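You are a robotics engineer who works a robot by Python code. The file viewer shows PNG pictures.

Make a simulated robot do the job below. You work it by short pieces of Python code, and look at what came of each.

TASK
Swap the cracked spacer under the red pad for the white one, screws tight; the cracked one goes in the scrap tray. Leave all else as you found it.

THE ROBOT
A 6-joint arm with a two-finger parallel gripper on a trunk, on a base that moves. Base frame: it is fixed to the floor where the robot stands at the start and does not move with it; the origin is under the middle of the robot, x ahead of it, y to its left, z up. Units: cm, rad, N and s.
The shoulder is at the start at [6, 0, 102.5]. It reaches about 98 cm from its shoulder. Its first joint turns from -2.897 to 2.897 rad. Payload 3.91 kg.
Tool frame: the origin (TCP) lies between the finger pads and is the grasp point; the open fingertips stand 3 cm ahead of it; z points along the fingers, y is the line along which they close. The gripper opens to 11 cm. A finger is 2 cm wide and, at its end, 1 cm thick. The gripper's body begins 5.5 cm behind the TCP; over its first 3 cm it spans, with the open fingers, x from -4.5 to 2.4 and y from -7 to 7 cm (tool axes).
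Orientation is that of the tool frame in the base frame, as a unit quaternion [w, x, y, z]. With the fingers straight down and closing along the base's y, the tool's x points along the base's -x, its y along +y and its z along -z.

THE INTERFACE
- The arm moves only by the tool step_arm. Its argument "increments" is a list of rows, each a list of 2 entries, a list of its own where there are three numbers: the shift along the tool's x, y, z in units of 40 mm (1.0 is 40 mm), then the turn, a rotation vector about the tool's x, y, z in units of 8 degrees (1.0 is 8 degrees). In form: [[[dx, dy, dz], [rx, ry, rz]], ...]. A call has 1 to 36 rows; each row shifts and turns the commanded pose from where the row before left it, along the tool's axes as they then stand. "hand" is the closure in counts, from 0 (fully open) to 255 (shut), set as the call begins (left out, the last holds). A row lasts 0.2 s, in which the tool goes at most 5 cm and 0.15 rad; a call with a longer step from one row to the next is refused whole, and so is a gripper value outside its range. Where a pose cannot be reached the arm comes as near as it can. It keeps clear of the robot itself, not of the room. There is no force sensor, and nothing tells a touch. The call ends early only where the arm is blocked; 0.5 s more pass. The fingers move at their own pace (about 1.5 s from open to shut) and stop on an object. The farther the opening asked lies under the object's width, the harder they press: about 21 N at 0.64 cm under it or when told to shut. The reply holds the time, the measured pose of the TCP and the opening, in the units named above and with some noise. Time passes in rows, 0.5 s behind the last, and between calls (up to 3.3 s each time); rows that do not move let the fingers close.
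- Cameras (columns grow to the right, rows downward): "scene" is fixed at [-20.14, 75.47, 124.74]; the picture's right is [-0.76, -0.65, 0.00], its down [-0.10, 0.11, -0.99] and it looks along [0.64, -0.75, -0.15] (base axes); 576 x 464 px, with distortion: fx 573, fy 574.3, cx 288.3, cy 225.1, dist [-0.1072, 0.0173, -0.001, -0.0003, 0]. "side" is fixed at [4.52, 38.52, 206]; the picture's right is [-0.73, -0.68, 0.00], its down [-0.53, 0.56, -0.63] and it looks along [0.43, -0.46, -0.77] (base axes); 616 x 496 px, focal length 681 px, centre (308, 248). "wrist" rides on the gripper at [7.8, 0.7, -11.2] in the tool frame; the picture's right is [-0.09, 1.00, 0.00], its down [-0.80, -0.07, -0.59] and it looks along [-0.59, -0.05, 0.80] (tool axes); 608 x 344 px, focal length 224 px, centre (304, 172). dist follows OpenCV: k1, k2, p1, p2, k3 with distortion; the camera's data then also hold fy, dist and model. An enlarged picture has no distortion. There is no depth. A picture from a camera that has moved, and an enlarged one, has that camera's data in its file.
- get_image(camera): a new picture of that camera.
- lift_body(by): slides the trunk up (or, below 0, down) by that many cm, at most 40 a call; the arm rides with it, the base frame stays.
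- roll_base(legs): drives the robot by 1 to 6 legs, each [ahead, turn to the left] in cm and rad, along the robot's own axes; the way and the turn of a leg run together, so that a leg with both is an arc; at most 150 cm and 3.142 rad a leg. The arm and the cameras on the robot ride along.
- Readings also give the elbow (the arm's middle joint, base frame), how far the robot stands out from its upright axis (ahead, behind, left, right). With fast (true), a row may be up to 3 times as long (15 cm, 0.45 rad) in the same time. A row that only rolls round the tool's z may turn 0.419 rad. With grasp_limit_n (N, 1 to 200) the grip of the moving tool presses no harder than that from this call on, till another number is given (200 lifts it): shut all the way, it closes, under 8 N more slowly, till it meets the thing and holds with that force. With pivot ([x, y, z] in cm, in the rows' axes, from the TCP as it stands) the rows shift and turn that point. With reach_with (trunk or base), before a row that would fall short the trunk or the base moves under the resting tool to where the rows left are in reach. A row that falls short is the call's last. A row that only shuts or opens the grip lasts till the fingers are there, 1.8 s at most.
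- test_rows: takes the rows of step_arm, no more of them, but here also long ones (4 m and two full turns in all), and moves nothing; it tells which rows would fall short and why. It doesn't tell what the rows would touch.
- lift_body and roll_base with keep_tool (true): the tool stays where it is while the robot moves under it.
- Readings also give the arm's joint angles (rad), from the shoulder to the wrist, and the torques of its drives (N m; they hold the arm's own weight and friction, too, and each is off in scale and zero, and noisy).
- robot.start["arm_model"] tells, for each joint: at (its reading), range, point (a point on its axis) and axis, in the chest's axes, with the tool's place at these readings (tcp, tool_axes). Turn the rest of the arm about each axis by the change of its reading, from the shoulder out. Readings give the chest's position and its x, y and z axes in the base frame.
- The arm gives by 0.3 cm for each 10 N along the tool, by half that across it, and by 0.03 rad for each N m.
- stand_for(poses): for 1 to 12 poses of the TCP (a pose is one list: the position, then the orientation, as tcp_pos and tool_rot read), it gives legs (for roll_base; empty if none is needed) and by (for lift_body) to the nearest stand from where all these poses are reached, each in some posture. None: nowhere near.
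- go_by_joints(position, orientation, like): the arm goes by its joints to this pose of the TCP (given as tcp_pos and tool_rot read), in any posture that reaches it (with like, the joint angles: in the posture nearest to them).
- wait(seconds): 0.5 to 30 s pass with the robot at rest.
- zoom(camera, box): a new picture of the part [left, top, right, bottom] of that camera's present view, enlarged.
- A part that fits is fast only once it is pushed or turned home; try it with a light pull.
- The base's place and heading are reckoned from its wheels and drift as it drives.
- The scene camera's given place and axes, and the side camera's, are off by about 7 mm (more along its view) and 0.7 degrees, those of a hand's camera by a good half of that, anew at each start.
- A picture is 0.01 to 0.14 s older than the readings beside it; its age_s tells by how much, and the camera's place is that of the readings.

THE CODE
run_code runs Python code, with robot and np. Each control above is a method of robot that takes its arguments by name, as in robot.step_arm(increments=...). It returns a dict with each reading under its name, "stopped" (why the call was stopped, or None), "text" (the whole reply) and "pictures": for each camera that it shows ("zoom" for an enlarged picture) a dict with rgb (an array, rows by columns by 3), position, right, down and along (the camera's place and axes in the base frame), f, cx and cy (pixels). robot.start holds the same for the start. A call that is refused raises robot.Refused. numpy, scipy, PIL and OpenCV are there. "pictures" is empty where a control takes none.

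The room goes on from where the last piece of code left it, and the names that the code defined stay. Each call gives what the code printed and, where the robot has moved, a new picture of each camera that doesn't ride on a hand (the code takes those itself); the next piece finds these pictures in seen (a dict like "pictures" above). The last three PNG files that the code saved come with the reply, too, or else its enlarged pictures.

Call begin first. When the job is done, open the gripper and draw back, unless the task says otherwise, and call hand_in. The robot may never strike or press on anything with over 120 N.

Request:
begin()

```text
The code runs in /workdir/runs/start0.
t: 0.0
tcp_pos: [40.07, -15.62, 120.18]
tool_rot: [0.0, 0.0, 1.0, 0.0]
width: 11.01
joint angles: [0.431, -0.087, 0.0, 1.813, 0.0, 1.415, -0.431]
joint torques: [-0.05, -9.73, -0.27, -6.27, 0.0, 0.07, -0.11]
elbow: [6.33, -0.01, 142.71]
trunk travel left (down, up): [-45.0, 16.0]
robot x, y, heading: [-0.03, 0.16, -0.0]
stands out: [45.1, 26.0, 26.3, 26.3]
chest position: [-0.05, 0.09, 102.5]
chest axes: [[1.0, 0.0, 0.0], [0.0, 1.0, 0.0], [0.0, 0.0, 1.0]]
at 0 s; pictures: scene, side
```

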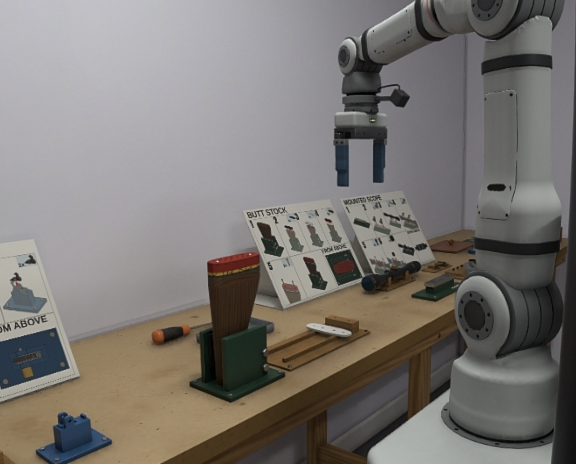

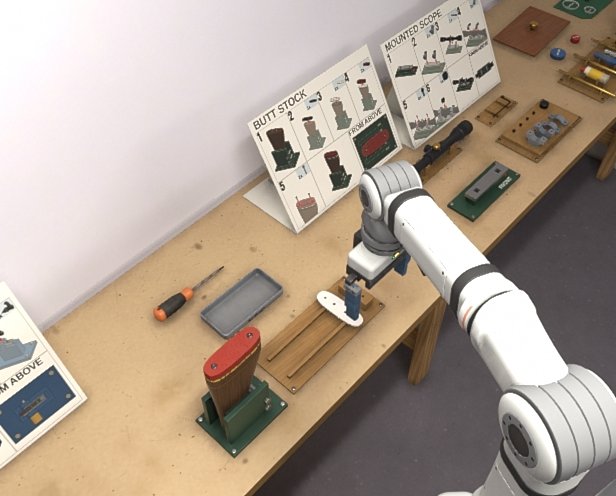

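```python
print(robot.start.keys())
print(robot.start["arm_model"])
print(robot.start["text"])
from PIL import Image
import cv2
def save(p,name):
    Image.fromarray(p['rgb']).save(name)
r=robot.zoom(camera="side",box=[240,40,410,235]); save(r['pictures']['zoom'],'a.png')
r=robot.zoom(camera="side",box=[140,250,400,470]); save(r['pictures']['zoom'],'b.png')
r=robot.zoom(camera="scene",box=[140,240,380,420]); save(r['pictures']['zoom'],'c.png')
print({k:v for k,v in r['pictures']['zoom'].items() if k!='rgb'}, r['pictures']['zoom']['rgb'].shape)
```

```text
dict_keys(['stopped', 'text', 't', 'tcp_pos', 'tool_rot', 'width', 'joint angles', 'joint torques', 'elbow', 'trunk travel left (down, up)', 'robot x, y, heading', 'stands out', 'chest position', 'chest axes', 'pictures', 'arm_model'])
{'at': [0.43127, -0.08744, 0.0, 1.81322, 0.0, 1.41581, -0.43127], 'range': [[-2.86234, 2.86234], [-1.46608, 2.05949], [0.0, 0.0], [0.03491, 2.56563], [-2.86234, 2.86234], [-2.00713, 2.00713], [-3.00197, 3.00197]], 'point': [[6.0, 0.0, -15.98], [6.0, 0.0, 0.02], [5.04, 0.44, 11.97], [6.24, -0.12, 40.19], [17.4, -5.25, 42.1], [39.98, -15.64, 38.22], [39.98, -15.64, 31.22]], 'axis': [[0.0, 0.0, -1.0], [0.418, 0.9085, 0.0], [0.0, 0.0, 0.0], [0.418, 0.9085, 0.0], [0.8976, -0.413, -0.1543], [0.418, 0.9085, 0.0], [0.0, 0.0, -1.0]], 'slides': [False, False, False, False, False, False, False], 'tcp': [39.98, -15.64, 17.72], 'tool_axes': [[-1.0, 0.0, 0.0], [0.0, 1.0, 0.0], [0.0, 0.0, -1.0]]}
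t: 0.0
tcp_pos: [40.07, -15.62, 120.18]
tool_rot: [0.0, 0.0, 1.0, 0.0]
width: 11.01
joint angles: [0.431, -0.087, 0.0, 1.813, 0.0, 1.415, -0.431]
joint torques: [-0.05, -9.73, -0.27, -6.27, 0.0, 0.07, -0.11]
elbow: [6.33, -0.01, 142.71]
trunk travel left (down, up): [-45.0, 16.0]
robot x, y, heading: [-0.03, 0.16, -0.0]
stands out: [45.1, 26.0, 26.3, 26.3]
chest position: [-0.05, 0.09, 102.5]
chest axes: [[1.0, 0.0, 0.0], [0.0, 1.0, 0.0], [0.0, 0.0, 1.0]]
{'position': array([-20.14,  75.47, 124.74]), 'right': array([-0.7592, -0.6509,  0.    ]), 'down': array([-0.0954,  0.1113, -0.9892]), 'along': array([ 0.6438, -0.751 , -0.1465]), 'f': 1349.6, 'cx': 356.3, 'cy': -21.1, 'age_s': 0.045} (461, 576, 3)
at 0 s; pictures: a.png, b.png, c.png
```

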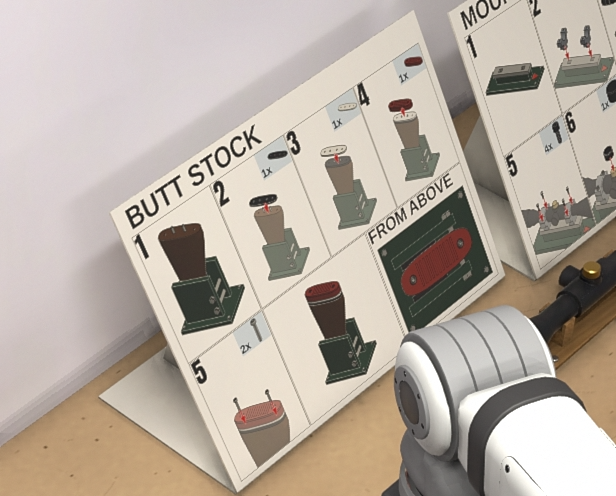

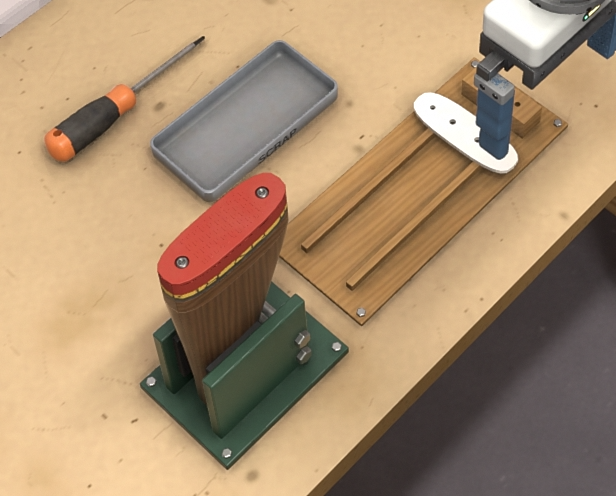

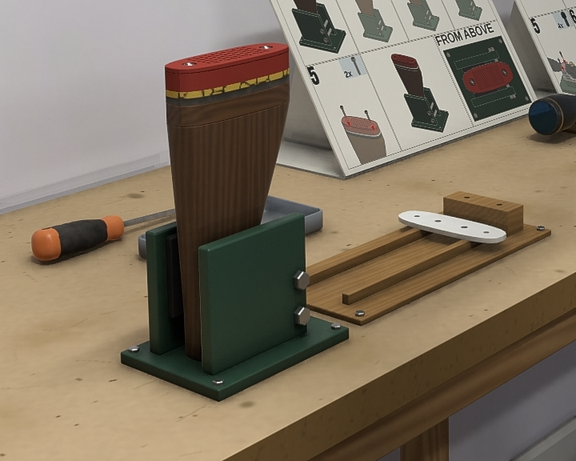

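```python
r=robot.zoom(camera="side",box=[275,60,385,160]); save(r['pictures']['zoom'],'a.png')
r=robot.zoom(camera="side",box=[185,315,285,395]); save(r['pictures']['zoom'],'b.png')
r=robot.zoom(camera="scene",box=[190,230,286,307]); save(r['pictures']['zoom'],'c.png')
```

```text
at 0 s; pictures: a.png, b.png, c.png
```

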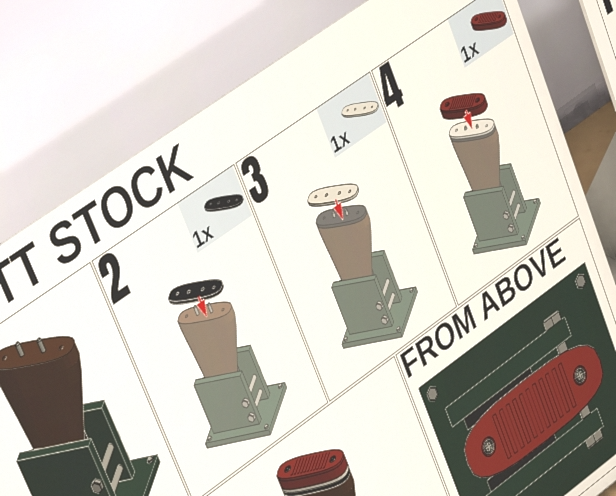

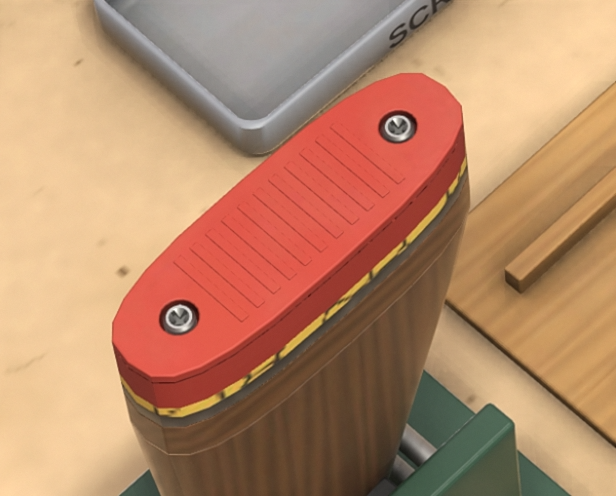

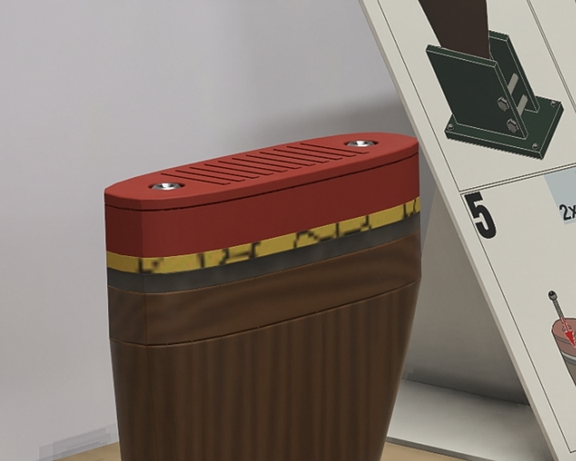

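```python
r=robot.zoom(camera="scene",box=[240,195,370,310]); save(r['pictures']['zoom'],'a.png')
r=robot.zoom(camera="side",box=[140,250,243,333]); save(r['pictures']['zoom'],'b.png')
r=robot.get_image(camera="wrist"); save(r['pictures']['wrist'],'c.png')
print({k:v for k,v in r['pictures']['wrist'].items() if k!='rgb'})
print(r['text'])
```

```text
{'position': array([ 32.37, -15.07, 131.38]), 'right': array([0.0891, 0.996 , 0.    ]), 'down': array([ 0.8005, -0.0717,  0.595 ]), 'along': array([ 0.5926, -0.0531, -0.8038]), 'f': 224.0, 'cx': 304.0, 'cy': 172.0, 'age_s': 0.029}
taken
at 0 s; pictures: a.png, b.png, c.png
```

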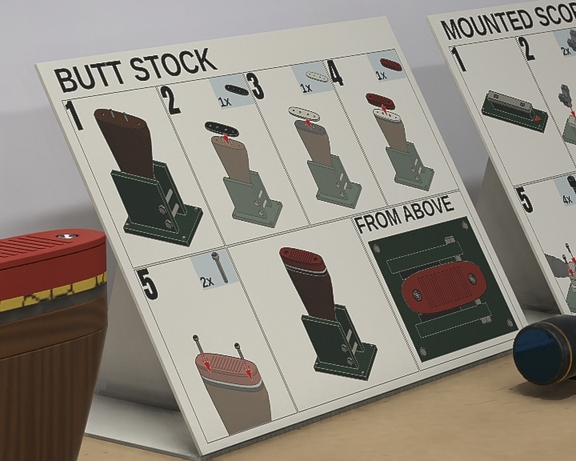

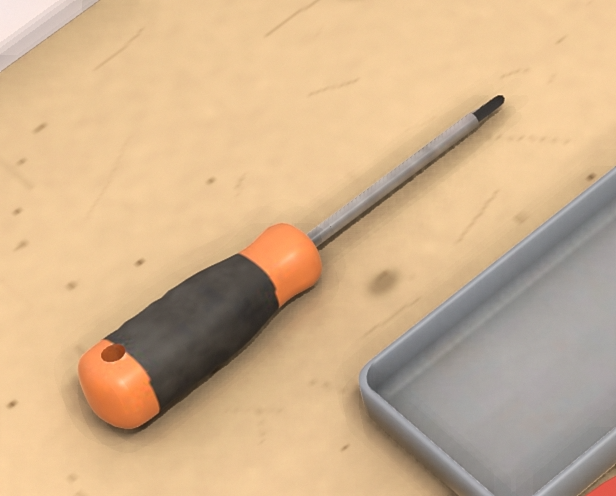

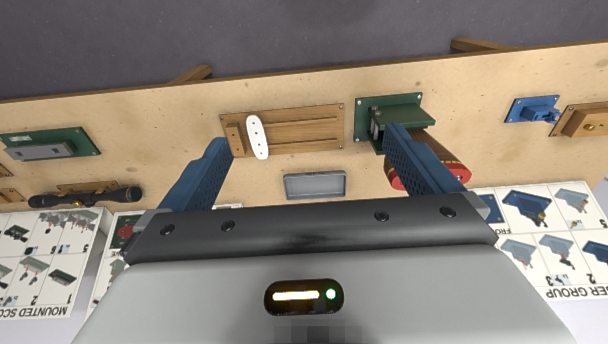

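```python
from scipy.spatial.transform import Rotation as Rot
def ray(p,u,v):
    d=np.array(p['along'])+np.array(p['right'])*(u-p['cx'])/p['f']+np.array(p['down'])*(v-p['cy'])/p['f']
    return np.array(p['position'],float), d/np.linalg.norm(d)
def tri(*obs):
    A=np.zeros((3,3));b=np.zeros(3);rs=[]
    for p,u,v in obs:
        o,d=ray(p,u,v);M=np.eye(3)-np.outer(d,d);A+=M;b+=M@o;rs.append((o,M))
    x=np.linalg.solve(A,b)
    return x,[round(float(np.linalg.norm(M@(x-o))),2) for o,M in rs]
def onz(p,u,v,z):
    o,d=ray(p,u,v);return o+d*(z-o[2])/d[2]
def proj(p,X):
    d=np.array(X)-p['position'];z=d@p['along']
    return np.array([p['cx']+p['f']*(d@p['right'])/z,p['cy']+p['f']*(d@p['down'])/z])
def zoom(cam,box,name=None):
    p=robot.zoom(camera=cam,box=[int(x) for x in box])['pictures']['zoom']
    if name: save(p,name)
    return p
np.set_printoptions(precision=3,suppress=True,linewidth=150)
sB=zoom("side",[140,250,400,470]); cB=zoom("scene",[140,240,380,420])
for n,a,b in [('screwL',(182,262),(201,61)),('screwR',(262,192),(267,47)),('basebolt1',(151,381),(135,349)),('basebolt2',(227,453),(218,381)),('basebolt3',(336,346),(335,326)),('rackbolt',(361,312),(360,313)),('rackbolt2',(558,123),(541,229)),('whitehole1',(432,107),(416,217)),('sd_butt',(53,150),(33,247))]:
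    print(n,tri((sB,*a),(cB,*b)))
z1=zoom("scene",[290,300,386,377],'a.png')
z2=zoom("side",[295,265,398,348],'b.png')
z3=zoom("scene",[140,290,280,403],'c.png')
```

```text
screwL (array([ 55.503,   6.614, 103.416]), [0.7, 0.7])
screwR (array([ 56.006,  -1.665, 103.138]), [0.32, 0.32])
basebolt1 (array([60.757,  9.23 , 79.468]), [0.52, 0.52])
basebolt2 (array([50.958,  9.271, 79.727]), [0.43, 0.43])
basebolt3 (array([51.115, -4.205, 79.747]), [0.47, 0.47])
rackbolt (array([51.929, -8.313, 79.386]), [0.51, 0.51])
rackbolt2 (array([ 52.026, -36.76 ,  79.453]), [0.54, 0.54])
whitehole1 (array([ 62.065, -29.026,  80.506]), [0.5, 0.5])
sd_butt (array([86.521, -0.051, 79.472]), [0.19, 0.19])
at 0 s; pictures: a.png, b.png, c.png
```

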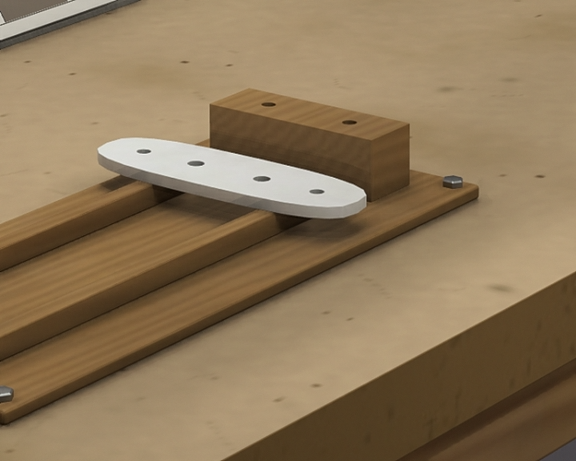

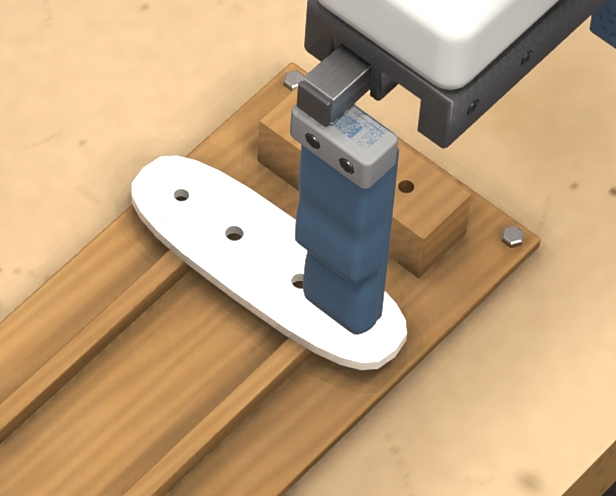

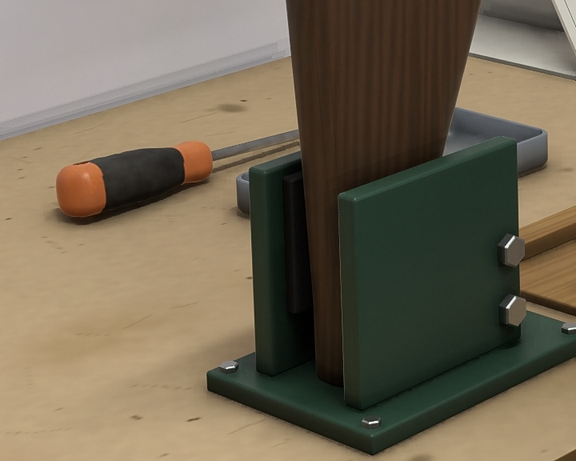

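```python
def q2R(q): return Rot.from_quat([q[1],q[2],q[3],q[0]]).as_matrix()
def R2q(R):
    q=Rot.from_matrix(R).as_quat(); return [float(q[3]),float(q[0]),float(q[1]),float(q[2])]
def Rx(a): return Rot.from_rotvec([np.radians(a),0,0]).as_matrix()
def Ry(a): return Rot.from_rotvec([0,np.radians(a),0]).as_matrix()
def Rz(a): return Rot.from_rotvec([0,0,np.radians(a)]).as_matrix()
R0=np.array([[-1,0,0],[0,1,0],[0,0,-1.]])
class S: pass
S.last=robot.start
S.p=np.array(robot.start['tcp_pos']); S.R=q2R(robot.start['tool_rot'])
def meas(r=None):
    r=r or S.last
    return np.array(r['tcp_pos']),q2R(r['tool_rot'])
def rows_for(poses,p=None,R=None):
    p=S.p if p is None else p; R=S.R if R is None else R
    rows=[]
    for pp,RR in poses:
        d=R.T@(pp-p)/4.0; w=Rot.from_matrix(R.T@RR).as_rotvec()/np.radians(8)
        rows.append([[float(x) for x in d],[float(x) for x in w]]); p,R=pp,RR
    return rows
def interp(p0,Ra,p1,Rb,step=3.0,ang=0.13,nmin=1):
    w=Rot.from_matrix(Ra.T@Rb).as_rotvec()
    n=int(max(nmin,np.ceil(np.linalg.norm(p1-p0)/step),np.ceil(np.linalg.norm(w)/ang)))
    return [(p0+(p1-p0)*i/n, Ra@Rot.from_rotvec(w*i/n).as_matrix()) for i in range(1,n+1)]
def status(r=None):
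    r=r or S.last
    p,R=meas(r)
    print('t',r['t'],'p',p,'err',p-S.p,'rerr deg',np.degrees(Rot.from_matrix(R@S.R.T).as_rotvec()),'w',r['width'],'q',r['joint angles'],'stop',r['stopped'])
def run(poses,**kw):
    for i in range(0,len(poses),36):
        ch=poses[i:i+36]
        r=robot.step_arm(increments=rows_for(ch),**kw); S.last=r
        S.p,S.R=ch[-1]
        if r['stopped']:
            print('STOPPED',r['text']); S.p,S.R=meas(r); return r
    return r
def goto(p=None,R=None,step=3.0,ang=0.13,nmin=1,quiet=False,**kw):
    p=S.p if p is None else np.array(p,float); R=S.R if R is None else R
    r=run(interp(S.p,S.R,p,R,step,ang,nmin),**kw)
    if not quiet: status()
    return r
r=goto([40,0,122],R0); print(r['text'])
for i in range(5): goto()
```

```text
t 1.7 p [ 39.91  -0.05 121.82] err [-0.09 -0.05 -0.18] rerr deg [-0.115  0.     0.   ] w 11.01 q [0.002, -0.176, 0.0, 1.85, -0.003, 1.468, -0.002] stop None
t: 1.7
tcp_pos: [39.91, -0.05, 121.82]
tool_rot: [0.0, 0.0, 1.0, -0.001]
width: 11.01
joint angles: [0.002, -0.176, 0.0, 1.85, -0.003, 1.468, -0.002]
joint torques: [0.33, -7.58, -0.26, -6.39, 0.05, 0.16, -0.13]
elbow: [2.68, 0.04, 142.63]
joints allow a turn about the tool's z of: [2.967, -2.967]
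trunk travel left (down, up): [-45.0, 16.0]
robot x, y, heading: [-0.03, 0.16, -0.0]
stands out: [44.4, 26.0, 26.3, 26.3]
chest position: [-0.05, 0.08, 102.5]
chest axes: [[1.0, 0.0, 0.0], [0.0, 1.0, 0.0001], [0.0, -0.0001, 1.0]]
t 2.0 p [ 39.91  -0.07 121.84] err [-0.09 -0.07 -0.16] rerr deg [0.    0.115 0.   ] w 11.01 q [0.005, -0.176, 0.0, 1.85, 0.0, 1.468, -0.003] stop None
t 2.3 p [ 39.91  -0.07 121.84] err [-0.09 -0.07 -0.16] rerr deg [0.    0.115 0.   ] w 11.01 q [0.005, -0.176, 0.0, 1.85, 0.0, 1.468, -0.005] stop None
t 2.6 p [ 39.91  -0.07 121.84] err [-0.09 -0.07 -0.16] rerr deg [0.    0.115 0.   ] w 11.01 q [0.005, -0.176, 0.0, 1.85, 0.0, 1.468, -0.005] stop None
t 2.9 p [ 39.91  -0.07 121.84] err [-0.09 -0.07 -0.16] rerr deg [0.    0.115 0.   ] w 11.01 q [0.005, -0.176, 0.0, 1.85, 0.0, 1.468, -0.005] stop None
t 3.2 p [ 39.91  -0.07 121.84] err [-0.09 -0.07 -0.16] rerr deg [0.    0.115 0.   ] w 11.01 q [0.005, -0.176, 0.0, 1.85, 0.0, 1.468, -0.005] stop None
at 3 s; pictures: scene, side
```

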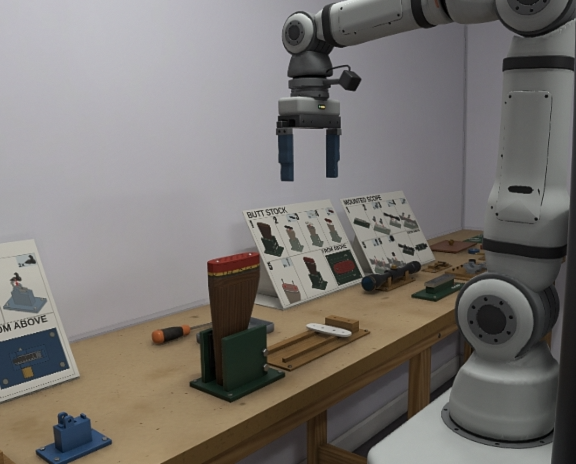

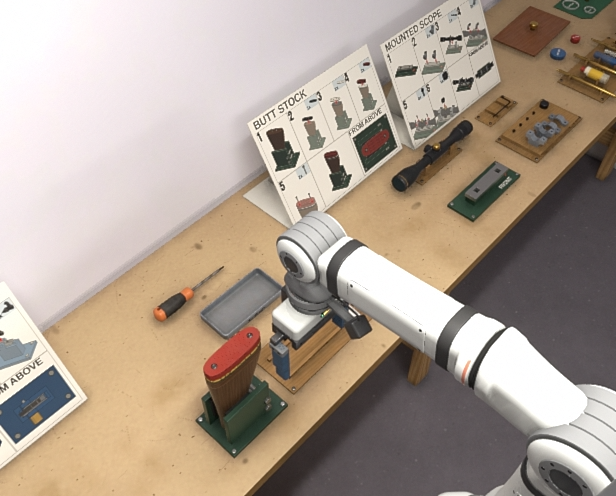

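```python
sD=zoom("side",[140,250,243,333])
cD=zoom("scene",[140,290,280,403])
print(tri((sD,113,385),(cD,80,190)), tri((sD,315,240),(cD,212,157)))
for z in (78,79.5):
    print(z,'butt',onz(sD,95,405,z),'neck',onz(sD,315,240,z),'tip',onz(sD,503,99,z))
    print('tray',[onz(sB,*c,z) for c in [(152,145),(278,41),(338,88),(210,195)]])
qd=R2q(Rz(90)@R0)
print(robot.stand_for(poses=[[[85,-4,80],qd],[[56,7,125],R2q(R0)],[[57,-34,82],R2q(R0)]]) if False else '')
try:
    print(robot.stand_for(poses=[[85,-4,80]+qd,[56,7,125]+R2q(R0),[57,-34,82]+R2q(R0)])['text'])
except Exception as e: print(e)
zoom("side",[150,200,450,490],'a.png')
r=robot.get_image(camera="wrist"); save(r['pictures']['wrist'],'c.png')
```

```text
(array([86.286, -0.915, 79.608]), [0.55, 0.55]) (array([ 86.144, -10.595,  79.142]), [0.58, 0.58])
78 butt [87.522  0.012 78.   ] neck [ 87.326 -10.638  78.   ] tip [ 87.147 -20.288  78.   ]
tray [array([80.885, -7.505, 78.   ]), array([ 81.159, -25.253,  78.   ]), array([ 72.276, -25.228,  78.   ]), array([72.344, -7.52 , 78.   ])]
79.5 butt [86.549  0.463 79.5  ] neck [ 86.355 -10.062  79.5  ] tip [ 86.179 -19.599  79.5  ]
tray [array([79.99 , -6.966, 79.5  ]), array([ 80.261, -24.505,  79.5  ]), array([ 71.482, -24.481,  79.5  ]), array([71.549, -6.981, 79.5  ])]

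legs: [[22.5, 0.0]]
by: 0.0
at 3 s; pictures: scene, side, a.png, c.png
```

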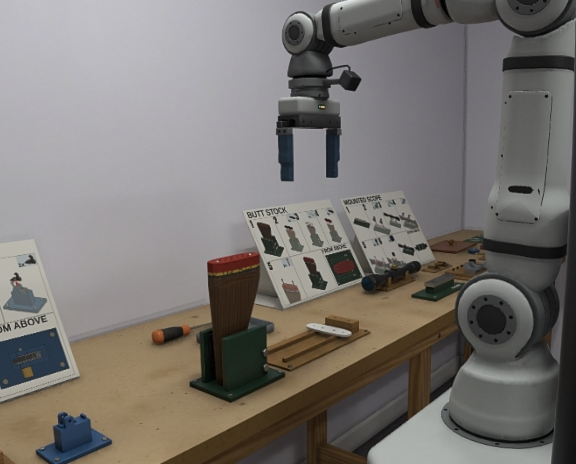

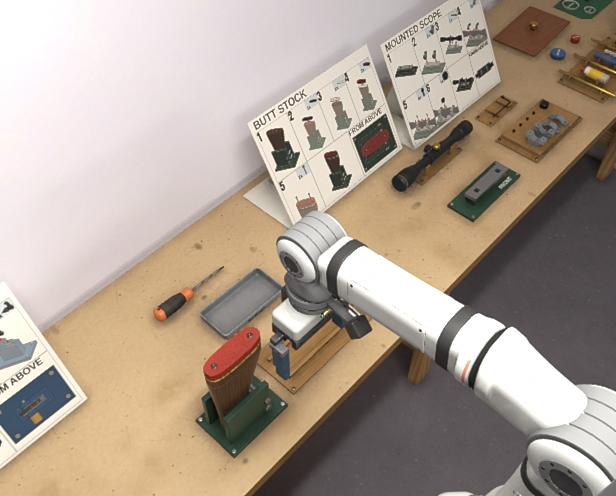

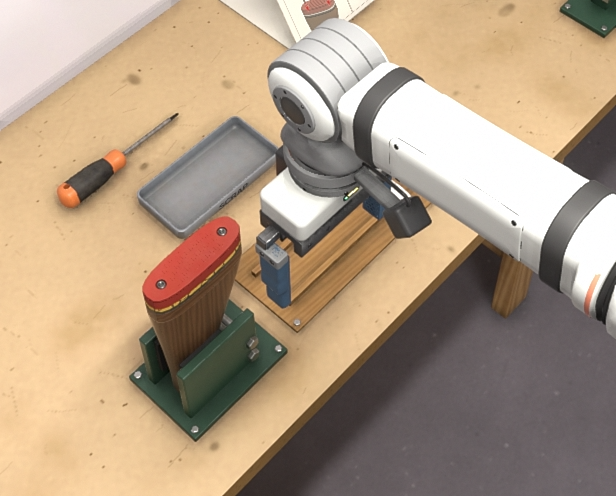

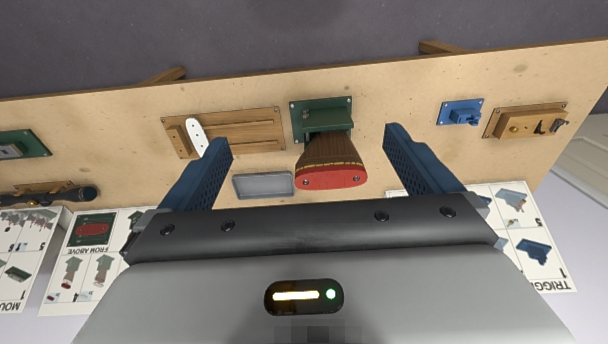

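```python
sd=seen['side']
for n,c in [('edge',(243,490)),('edge',(420,314)),('edge',(600,135)),('cardL corner',(87,399)),('cardR corner',(297,233)),('cardR back',(244,196)),('wall',(60,318)),('wall',(200,214))]:
    print(n,onz(sd,*c,78))
AM=robot.start['arm_model']
PT=np.array(AM['point']);AX=np.array(AM['axis']);Q0=np.array(AM['at']);RNG=np.array(AM['range'])
def fk(q,chest):
    R=np.eye(3);t=np.zeros(3);pts=[]
    for i in range(7):
        pts.append(R@PT[i]+t+chest)
        if i==2: continue
        a=AX[i]/np.linalg.norm(AX[i]);Ri=Rot.from_rotvec(a*(q[i]-Q0[i])).as_matrix()
        t=t+R@(PT[i]-Ri@PT[i]);R=R@Ri
    return R@np.array(AM['tcp'])+t+chest, R@np.array(AM['tool_axes']).T, pts
from scipy.optimize import least_squares
def ik(p,R,chest,q0):
    idx=[0,1,3,4,5,6]
    def f(x):
        q=np.zeros(7);q[idx]=x;pp,RR,_=fk(q,chest)
        return np.r_[pp-p,20*Rot.from_matrix(RR@R.T).as_rotvec()]
    s=least_squares(f,np.array(q0)[idx]);q=np.zeros(7);q[idx]=s.x
    return q,np.linalg.norm(s.fun)
print(fk(S.last['joint angles'],np.array(S.last['chest position']))[0],S.last['tcp_pos'])
def Rtilt(th,yaw=0):
    th=np.radians(th);z=np.array([0,-np.cos(th),-np.sin(th)]);x=np.array([0,-np.sin(th),np.cos(th)])
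    return Rz(yaw)@np.c_[x,np.cross(z,x),z]
for b,h in [(12,10),(14,10),(14,16),(14,0)]:
    ch=np.array([b,0,102.5+h])
    for n,p,R,q0 in [('sd35',[86.3,-4,80],Rtilt(35),[0,1,0,.8,-1,1.3,0]),('sd90',[86.3,-4,80],Rtilt(90),[0,1,0,.8,0,1.3,1.5]),('screw',[56,6.6,117],R0,Q0),('white',[58,-29,82],R0,Q0),('tray',[76,-16,82],R0,Q0)]:
        q,e=ik(np.array(p),R,ch,q0);pts=fk(q,ch)[2];print(b,h,n,q,round(e,2),'elbow',pts[3],'wrist',pts[5])
```

```text
edge [45.077 13.22  78.   ]
edge [ 44.978 -41.365  78.   ]
edge [  44.831 -124.386   78.   ]
cardL corner [82.125 22.304 78.   ]
cardR corner [ 81.805 -39.749  78.   ]
cardR back [100.579 -39.464  78.   ]
wall [103.135  14.763  78.   ]
wall [104.119 -27.492  78.   ]
[ 39.846  -0.083 122.011] [39.91, -0.07, 121.84]
12 10 sd35 [-0.185  1.426  0.     0.908 -0.998  1.28  -0.836] 0.0 elbow [ 57.434   7.379 114.574] wrist [86.3   12.793 91.758]
12 10 sd90 [ 0.058  1.213  0.     1.108 -0.     0.82  -1.629] 0.0 elbow [ 56.72   -2.273 122.976] wrist [ 86.3  -4.  100.5]
12 10 screw [-0.172  0.018  0.     2.068 -0.     1.056  0.172] 0.0 elbow [ 22.445   0.764 152.437] wrist [ 56.    6.6 137.5]
12 10 white [ 0.627  0.86   0.     1.92   0.     0.362 -0.627] 0.0 elbow [ 44.525 -19.237 135.76 ] wrist [ 58.  -29.  102.5]
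12 10 tray [ 0.269  1.009  0.     1.522 -0.     0.611 -0.269] 0.0 elbow [ 52.559  -9.539 130.641] wrist [ 76.  -16.  102.5]
14 10 sd35 [-0.191  1.372  0.     1.036 -1.015  1.243 -0.767] 0.0 elbow [ 59.229   7.563 116.717] wrist [86.3   12.793 91.758]
14 10 sd90 [ 0.06   1.166  0.     1.218 -0.     0.757 -1.631] 0.0 elbow [ 58.183  -2.309 124.784] wrist [ 86.3  -4.  100.5]
14 10 screw [-0.181 -0.029  0.     2.12   0.     1.051  0.181] 0.0 elbow [ 22.574   0.463 152.606] wrist [ 56.    6.6 137.5]
14 10 white [ 0.652  0.842  0.     1.973  0.     0.326 -0.652] 0.0 elbow [ 45.717 -19.632 136.33 ] wrist [ 58.  -29.  102.5]
14 10 tray [ 0.278  0.978  0.     1.6    0.     0.564 -0.278] 0.0 elbow [ 53.911  -9.695 131.748] wrist [ 76.  -16.  102.5]
14 16 sd35 [-0.191  1.516  0.     0.9   -1.018  1.239 -0.761] 0.0 elbow [ 59.413   7.598 116.923] wrist [86.3   12.793 91.758]
14 16 sd90 [ 0.06   1.287  0.     1.145 -0.     0.709 -1.631] 0.0 elbow [ 59.376  -2.381 126.105] wrist [ 86.3  -4.  100.5]
14 16 screw [-0.181  0.05   0.     2.216 -0.     0.876  0.181] 0.0 elbow [ 25.661   1.03  158.277] wrist [ 56.    6.6 137.5]
14 16 white [ 0.652  0.983  0.     1.92  -0.     0.239 -0.652] 0.0 elbow [ 48.119 -21.465 137.553] wrist [ 58.  -29.  102.5]
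14 16 tray [ 0.278  1.101  0.     1.547 -0.     0.494 -0.278] 0.0 elbow [ 55.923 -10.269 133.277] wrist [ 76.  -16.  102.5]
14 0 sd35 [-0.191  1.168  0.     1.17  -0.996  1.28  -0.829] 0.0 elbow [ 57.58    7.244 114.726] wrist [86.3   12.793 91.758]
14 0 sd90 [ 0.06   0.992  0.     1.272 -0.     0.877 -1.631] 0.0 elbow [ 55.481  -2.146 121.234] wrist [ 86.3  -4.  100.5]
14 0 screw [-0.181 -0.1    0.     1.913 -0.     1.329  0.181] 0.0 elbow [ 19.779  -0.049 142.69 ] wrist [ 56.    6.6 137.5]
14 0 white [ 0.652  0.621  0.     2.007  0.     0.514 -0.652] 0.0 elbow [ 40.924 -15.975 132.863] wrist [ 58.  -29.  102.5]
14 0 tray [ 0.278  0.792  0.     1.634 -0.     0.716 -0.278] 0.0 elbow [ 49.91   -8.552 127.936] wrist [ 76.  -16.  102.5]
at 3 s; pictures: none, as the robot has not moved
```

```python
r=robot.lift_body(by=8); print(r['text'])
r=robot.roll_base(legs=[[13,0]]); print(r['text']); S.last=r
S.p,S.R=meas(r)
goto([52,2.5,116],R0)
def wimg(name=None):
    p=robot.get_image(camera="wrist")['pictures']['wrist']
    if name: save(p,name)
    return p
w=wimg('a.png')
print(proj(w,[55.5,6.6,103.3]),proj(w,[56,-1.6,103.3]))
```

```text
t: 4.7
tcp_pos: [39.9, -0.08, 129.98]
tool_rot: [-0.001, 0.0, 1.0, 0.0]
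width: 11.01
joint angles: [0.003, -0.176, 0.0, 1.852, 0.0, 1.466, -0.003]
joint torques: [-0.09, -8.13, -0.28, -6.48, 0.0, 0.14, -0.09]
elbow: [2.71, -0.19, 150.34]
trunk travel left (down, up): [-53.0, 8.0]
robot x, y, heading: [-0.03, 0.16, -0.0]
stands out: [44.4, 26.0, 26.3, 26.3]
chest position: [-0.02, 0.12, 110.48]
chest axes: [[1.0, 0.0, 0.0], [0.0, 1.0, -0.0001], [0.0, 0.0001, 1.0]]
t: 6.5
tcp_pos: [52.92, -0.17, 129.93]
tool_rot: [-0.001, 0.0, 1.0, 0.0]
width: 11.01
joint angles: [0.003, -0.176, 0.0, 1.85, 0.0, 1.468, -0.003]
joint torques: [-0.02, -7.62, -0.27, -6.25, 0.01, 0.06, -0.1]
elbow: [15.5, 0.05, 150.17]
trunk travel left (down, up): [-53.0, 8.0]
robot x, y, heading: [12.98, 0.37, -0.002]
stands out: [44.4, 26.0, 26.3, 26.3]
chest position: [13.03, 0.09, 110.53]
chest axes: [[1.0, -0.0003, -0.0003], [0.0003, 1.0, 0.0], [0.0003, 0.0, 1.0]]
t 7.9 p [ 52.15   2.6  116.05] err [0.15 0.1  0.05] rerr deg [0.    0.229 0.   ] w 11.01 q [-0.073, -0.126, 0.0, 2.185, -0.002, 1.082, 0.073] stop None
[343.145 123.641] [273.335 133.287]
at 8 s; pictures: scene, side, a.png
```

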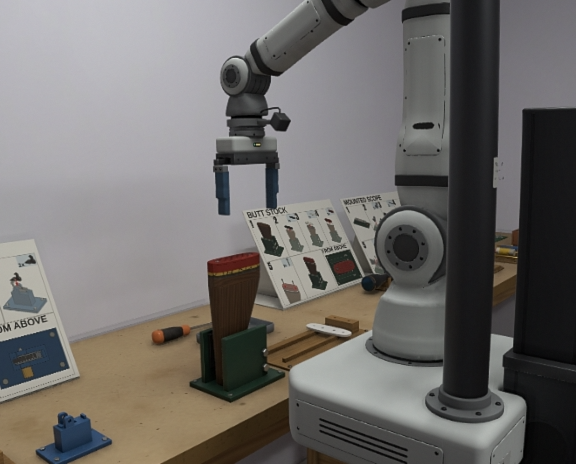

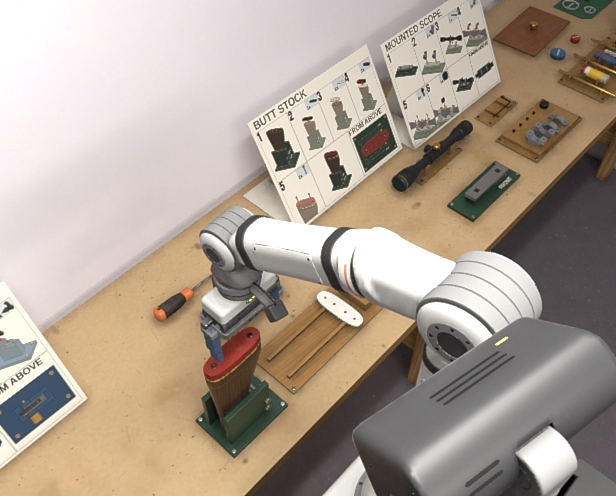

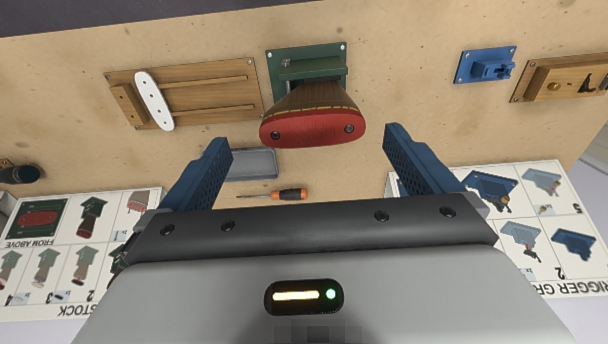

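```python
goto([60,2.5,110],R0)
CAMP=np.array([7.8,0.7,-11.2])
def wzoom(X,half=50,name=None):
    w=robot.get_image(camera="wrist")['pictures']['wrist']
    u,v=proj(w,X);hv=half*344/608
    u=np.clip(u,half,608-half);v=np.clip(v,hv,344-hv)
    return zoom('wrist',[round(u-half),round(v-hv),round(u+half),round(v+hv)],name)
zA=wzoom([55.6,7.1,103],30,'a.png');zB=wzoom([55.6,-1.4,103],30,'b.png');zC=wzoom([55.6,2.8,103],100,'c.png')
print({k:v for k,v in zA.items() if k!='rgb'})
```

```text
t 9.2 p [ 60.25   2.75 110.03] err [0.25 0.25 0.03] rerr deg [0.    0.229 0.   ] w 11.01 q [-0.065, 0.14, 0.0, 2.072, 0.0, 0.932, 0.065] stop None
{'position': array([ 52.33,   3.25, 121.32]), 'right': array([ 0.09 ,  0.996, -0.   ]), 'down': array([ 0.802, -0.072,  0.593]), 'along': array([ 0.591, -0.054, -0.805]), 'f': 2266.4, 'cx': -262.6, 'cy': 1345.6, 'age_s': 0.024}
at 9 s; pictures: scene, side, a.png, b.png, c.png
```

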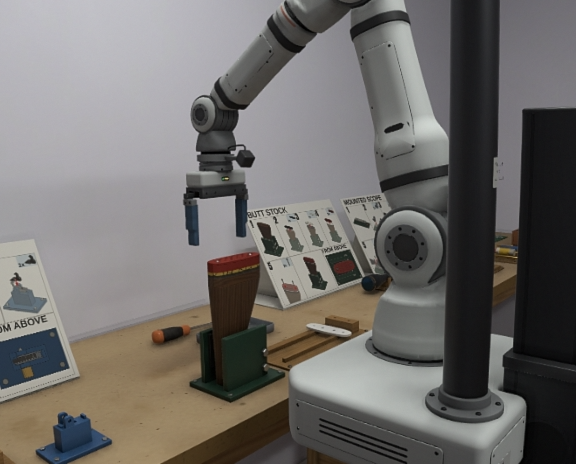

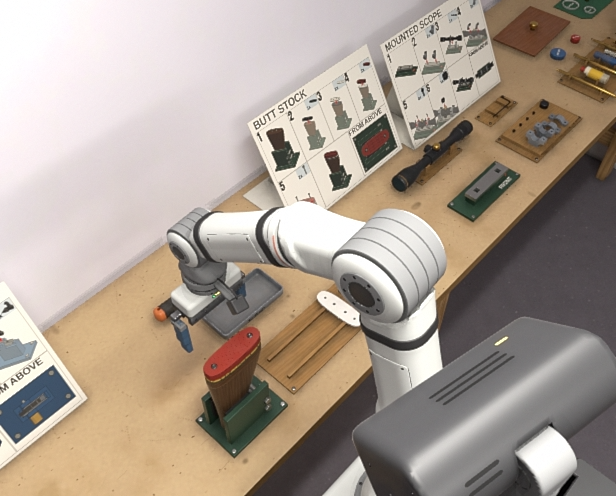

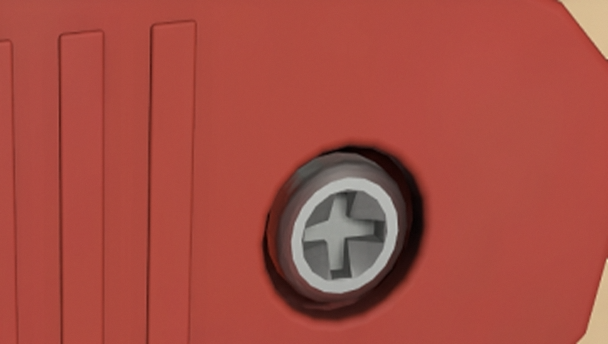

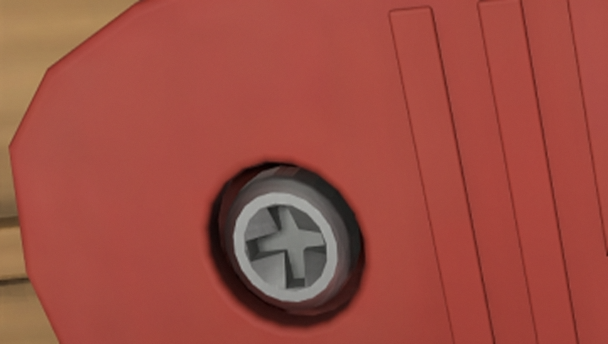

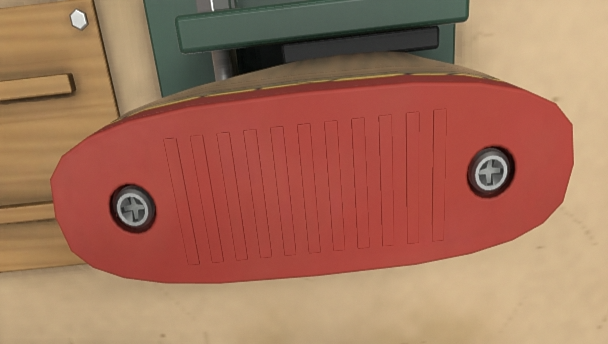

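```python
import pickle
Cn_r=np.array([-0.0891,0.996,0]);Cn_d=np.array([-0.8005,-0.0717,-0.595]);Cn_a=np.array([-0.5926,-0.0531,0.8038])
CN=np.c_[Cn_r,Cn_d,Cn_a]; u_,s_,v_=np.linalg.svd(CN);CN=u_@v_
def nomcam(p,R):
    C=R@CN
    return dict(position=p+R@CAMP,right=C[:,0],down=C[:,1],along=C[:,2],f=224.,cx=304.,cy=172.)
def wz(X,half=50,name=None):
    w=nomcam(S.p,S.R)
    u,v=proj(w,X);hv=half*344/608
    u=np.clip(u,half,608-half);v=np.clip(v,hv,344-hv)
    p=zoom('wrist',[round(u-half),round(v-hv),round(u+half),round(v+hv)],name)
    p['cmd']=(S.p.copy(),S.R.copy());p['meas']=meas();p['q']=S.last['joint angles'];p['chest']=np.array(S.last['chest position'])
    return p
SA=np.array([55.6,7.2,103.2]);SB=np.array([55.6,-1.2,103.2])
views=[]
C0=np.array([55.6,3,0])
for yaw,z,off,tilt in [(0,110,3,0),(0,116,0,0),(45,110,2,0),(90,110,2,0),(135,112,1,0),(90,117,-2,0),(0,110,-1,0),(-45,110,2,0),(-90,110,2,0),(-135,112,1,0),(-90,117,-2,0),(0,111,4,-20),(0,111,-2,15)]:
    R=Rz(yaw)@Ry(tilt)@R0 if True else None
    p=C0+Rz(yaw)@np.array([off,0,z])
    goto(p,R,quiet=True); r=robot.wait(seconds=0.5);S.last=r
    a=wz(SA,40);b=wz(SB,40);views.append((a,b))
    pm,Rm=meas();pf,Rf,_=fk(r['joint angles'],np.array(r['chest position']))
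    Cc=np.c_[a['right'],a['down'],a['along']];Rc=Cc@CN.T;pc=a['position']-Rc@CAMP
    print(yaw,'meas',pm-S.p,np.degrees(Rot.from_matrix(Rm@S.R.T).as_rotvec()),'fk',pf-S.p,np.degrees(Rot.from_matrix(Rf@S.R.T).as_rotvec()),'cam',pc-S.p,np.degrees(Rot.from_matrix(Rc@S.R.T).as_rotvec()),b['position']-a['position'])
def sheet(ims,cols,name,scale=0.5):
    ims=[cv2.resize(i,None,fx=scale,fy=scale,interpolation=cv2.INTER_AREA) for i in ims]
    h=max(i.shape[0] for i in ims);w=max(i.shape[1] for i in ims);rows=(len(ims)+cols-1)//cols
    o=np.zeros((rows*h,cols*w,3),np.uint8)
    for k,i in enumerate(ims): o[k//cols*h:k//cols*h+i.shape[0],k%cols*w:k%cols*w+i.shape[1]]=i
    Image.fromarray(o).save(name)
sheet([x['rgb'] for v in views for x in v],4,'a.png',0.45)
```

```text
0 meas [ 0.06  0.18 -0.04] [0.    0.115 0.   ] fk [0.071 0.224 0.186] [ 0.003 -0.034 -0.   ] cam [ 0.109 -0.052 -0.017] [0.029 0.054 0.014] [0. 0. 0.]
0 meas [-0.04  0.15  0.2 ] [0.    0.115 0.   ] fk [-0.048  0.236  0.32 ] [-0.002  0.023 -0.   ] cam [-0.057 -0.029  0.222] [-0.035 -0.017 -0.014] [0. 0. 0.]
45 meas [ 0.026 -0.054 -0.03 ] [-0.044  0.106 -0.333] fk [-0.051 -0.019  0.159] [-0.003  0.023 -0.252] cam [-0.015 -0.136 -0.073] [-0.001  0.036 -0.3  ] [0. 0. 0.]
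90 meas [-0.01  0.04 -0.15] [-0.081  0.081 -0.162] fk [0.021 0.068 0.078] [-0.085 -0.046 -0.147] cam [ 0.021 -0.144 -0.017] [-0.111  0.102 -0.151] [0. 0. 0.]
135 meas [-0.003  0.033  0.11 ] [0.044 0.106 0.078] fk [-0.041  0.051  0.164] [-0.096  0.014  0.054] cam [ 0.06  -0.055  0.081] [-0.1    0.021  0.216] [0. 0. 0.]
90 meas [0.04 0.11 0.13] [ 0.162 -0.162  0.162] fk [ 0.027 -0.005  0.138] [ 0.105 -0.089  0.018] cam [ 0.071 -0.089 -0.076] [ 0.092 -0.124  0.176] [0. 0. 0.]
0 meas [ 0.    0.07 -0.08] [-0.229 -0.229  0.115] fk [-0.106  0.132  0.115] [-0.116 -0.217  0.107] cam [-0.007 -0.018 -0.054] [-0.097 -0.11   0.223] [0. 0. 0.]
-45 meas [-0.074 -0.016  0.05 ] [ 0.168 -0.193  0.227] fk [-0.033  0.063  0.211] [ 0.148 -0.315  0.204] cam [0.    0.023 0.082] [ 0.139 -0.306  0.133] [0. 0. 0.]
-90 meas [-0.17  0.02  0.03] [-0.162 -0.324  0.   ] fk [-0.149  0.068  0.126] [-0.079 -0.38   0.002] cam [-0.146 -0.142 -0.067] [-0.059 -0.352  0.108] [0. 0. 0.]
-135 meas [-0.093  0.027  0.01 ] [-0.168 -0.194  0.028] fk [-0.137 -0.006  0.116] [-0.139 -0.043  0.109] cam [ 0.004 -0.152  0.002] [-0.19  -0.049  0.201] [0. 0. 0.]
-90 meas [-0.1   0.05  0.02] [-0.081 -0.081  0.081] fk [-0.142  0.154  0.128] [ 0.005 -0.033  0.103] cam [-0.108  0.006  0.064] [ 0.038 -0.102  0.086] [0. 0. 0.]
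0 meas [-0.09  0.04 -0.09] [-0.    -0.282  0.   ] fk [-0.104  0.039  0.119] [-0.086 -0.445  0.07 ] cam [-0.097 -0.232 -0.089] [-0.022 -0.395 -0.   ] [0. 0. 0.]
0 meas [0.06 0.18 0.04] [-0.114 -0.409  0.015] fk [-0.09  -0.     0.058] [-0.169 -0.457  0.055] cam [-0.066 -0.122  0.056] [-0.087 -0.393  0.091] [0. 0. 0.]
at 40 s; pictures: scene, side, a.png
```

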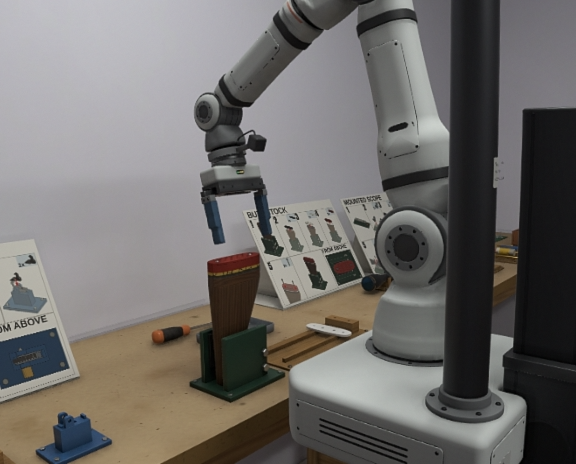

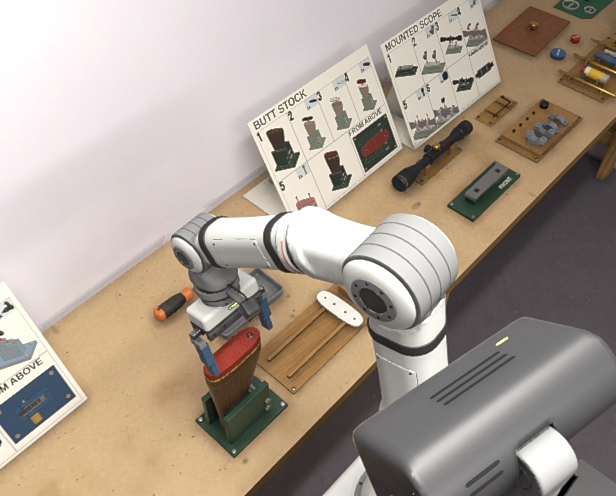

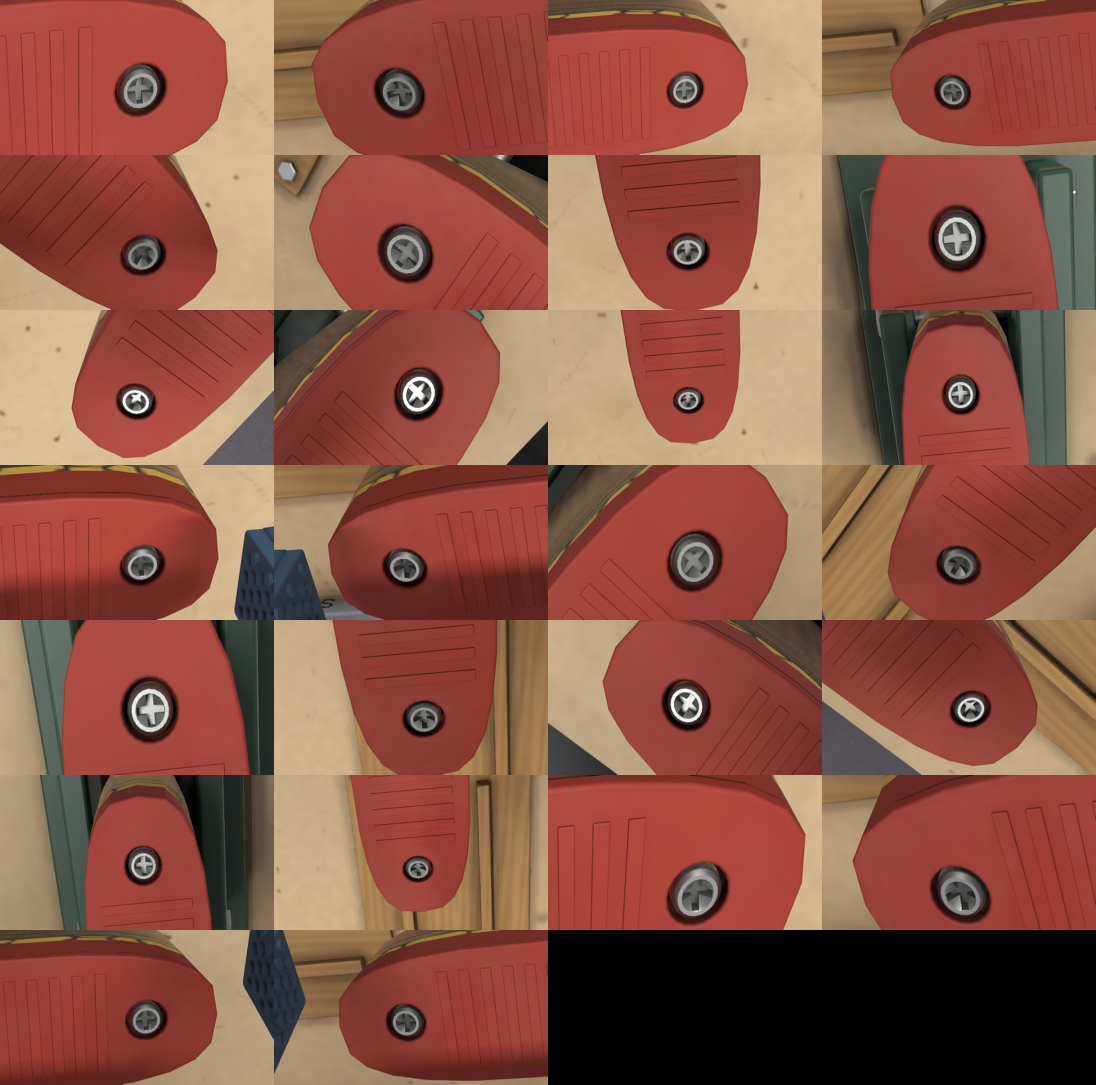

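```python
from scipy import ndimage as ndi
def hole_center(p,dbg=None):
    im=p['rgb'].astype(float)
    red=im[...,0]-0.5*(im[...,1]+im[...,2])
    red=ndi.gaussian_filter(red,1.0)
    ref=np.median(red[(red>35)&(im[...,1]<0.55*im[...,0])])
    m=ndi.binary_fill_holes(red<0.5*ref) if False else red<0.5*ref
    lab,n=ndi.label(m);best=None
    for k in range(1,n+1):
        mk=lab==k
        if mk[0].any() or mk[-1].any() or mk[:,0].any() or mk[:,-1].any(): continue
        if best is None or mk.sum()>best.sum(): best=mk
    if best is None: return None
    c=max(cv2.findContours(best.astype(np.uint8),cv2.RETR_EXTERNAL,cv2.CHAIN_APPROX_NONE)[0],key=len)
    hull=cv2.convexHull(c);mk=np.zeros(m.shape,np.uint8);cv2.fillPoly(mk,[hull],1)
    c=max(cv2.findContours(mk,cv2.RETR_EXTERNAL,cv2.CHAIN_APPROX_NONE)[0],key=len)
    e=cv2.fitEllipse(c)
    if dbg is not None:
        d=p['rgb'].copy();cv2.ellipse(d,e,(0,255,0),1);dbg.append(d)
    return np.array(e[0])+0.5,e[1]
dbg=[];obs=[]
for i,(a,b) in enumerate(views):
    for j,x in enumerate((a,b)):
        h=hole_center(x,dbg)
        if h is not None and max(h[1])>40: obs.append((i,j,x,h[0]))
print(len(obs))
def pose_of(x,src):
    if src=='cmd': return x['cmd']
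    if src=='meas': return x['meas']
    if src=='fk': return fk(x['q'],np.array([13.0,0.1,110.5]))[:2]
    if src=='cam':
        Cc=np.c_[x['right'],x['down'],x['along']];Rc=Cc@CN.T;u,s,v=np.linalg.svd(Rc);Rc=u@v;return x['position']-Rc@CAMP,Rc
    if src=='avg':
        ps=[pose_of(x,s) for s in ('meas','fk','cam')]
        return np.mean([p for p,_ in ps],0),Rot.from_matrix([R for _,R in ps]).mean().as_matrix()
def camfor(x,cal,src):
    p,R=pose_of(x,src);C=R@CN@Rot.from_rotvec(cal[3:6]).as_matrix()
    return dict(position=p+R@(CAMP+cal[:3]),right=C[:,0],down=C[:,1],along=C[:,2],f=x['f'],cx=x['cx'],cy=x['cy'],rgb=x['rgb'])
res={}
for src in ('cmd','meas','fk','cam','avg'):
    def f(z):
        o=[]
        for i,j,x,uv in obs:
            c=camfor(x,z[:6],src);X=z[6+3*j:9+3*j]
            o+=list((proj(c,X)-uv)/c['f']*((X-c['position'])@c['along']))
        return np.r_[o,z[:3]*0.05/0.4,z[3:6]*0.05/0.007]
    s=least_squares(f,np.r_[np.zeros(6),SA,SB]);res[src]=s.x
    print(src,'rms',np.sqrt(np.mean(s.fun[:-6]**2)).round(4),s.x[:3],np.degrees(s.x[3:6]),s.x[6:9],s.x[9:],np.linalg.norm(s.x[6:9]-s.x[9:]).round(3))
sheet(dbg,4,'a.png',0.4)
```

```text
26
cmd rms 0.0593 [-0.082 -0.225 -0.18 ] [-0.153  0.27   0.281] [ 55.662   6.989 104.936] [ 55.682  -1.141 104.918] 8.13
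meas rms 0.0506 [-0.131 -0.217  0.054] [0.228 0.205 0.454] [ 55.644   7.078 104.542] [ 55.644  -1.103 104.524] 8.181
fk rms 0.022 [ 0.203 -0.169 -0.186] [-0.316  0.317 -0.167] [ 55.681   7.227 104.378] [ 55.773  -1.193 104.367] 8.42
cam rms 0.0404 [ 0.062 -0.25  -0.07 ] [-0.107  0.33   0.59 ] [ 55.682   6.999 104.378] [ 55.676  -1.335 104.353] 8.334
avg rms 0.0206 [ 0.044 -0.212 -0.067] [-0.064  0.286  0.29 ] [ 55.669   7.101 104.431] [ 55.697  -1.211 104.413] 8.312
at 40 s; pictures: a.png
```

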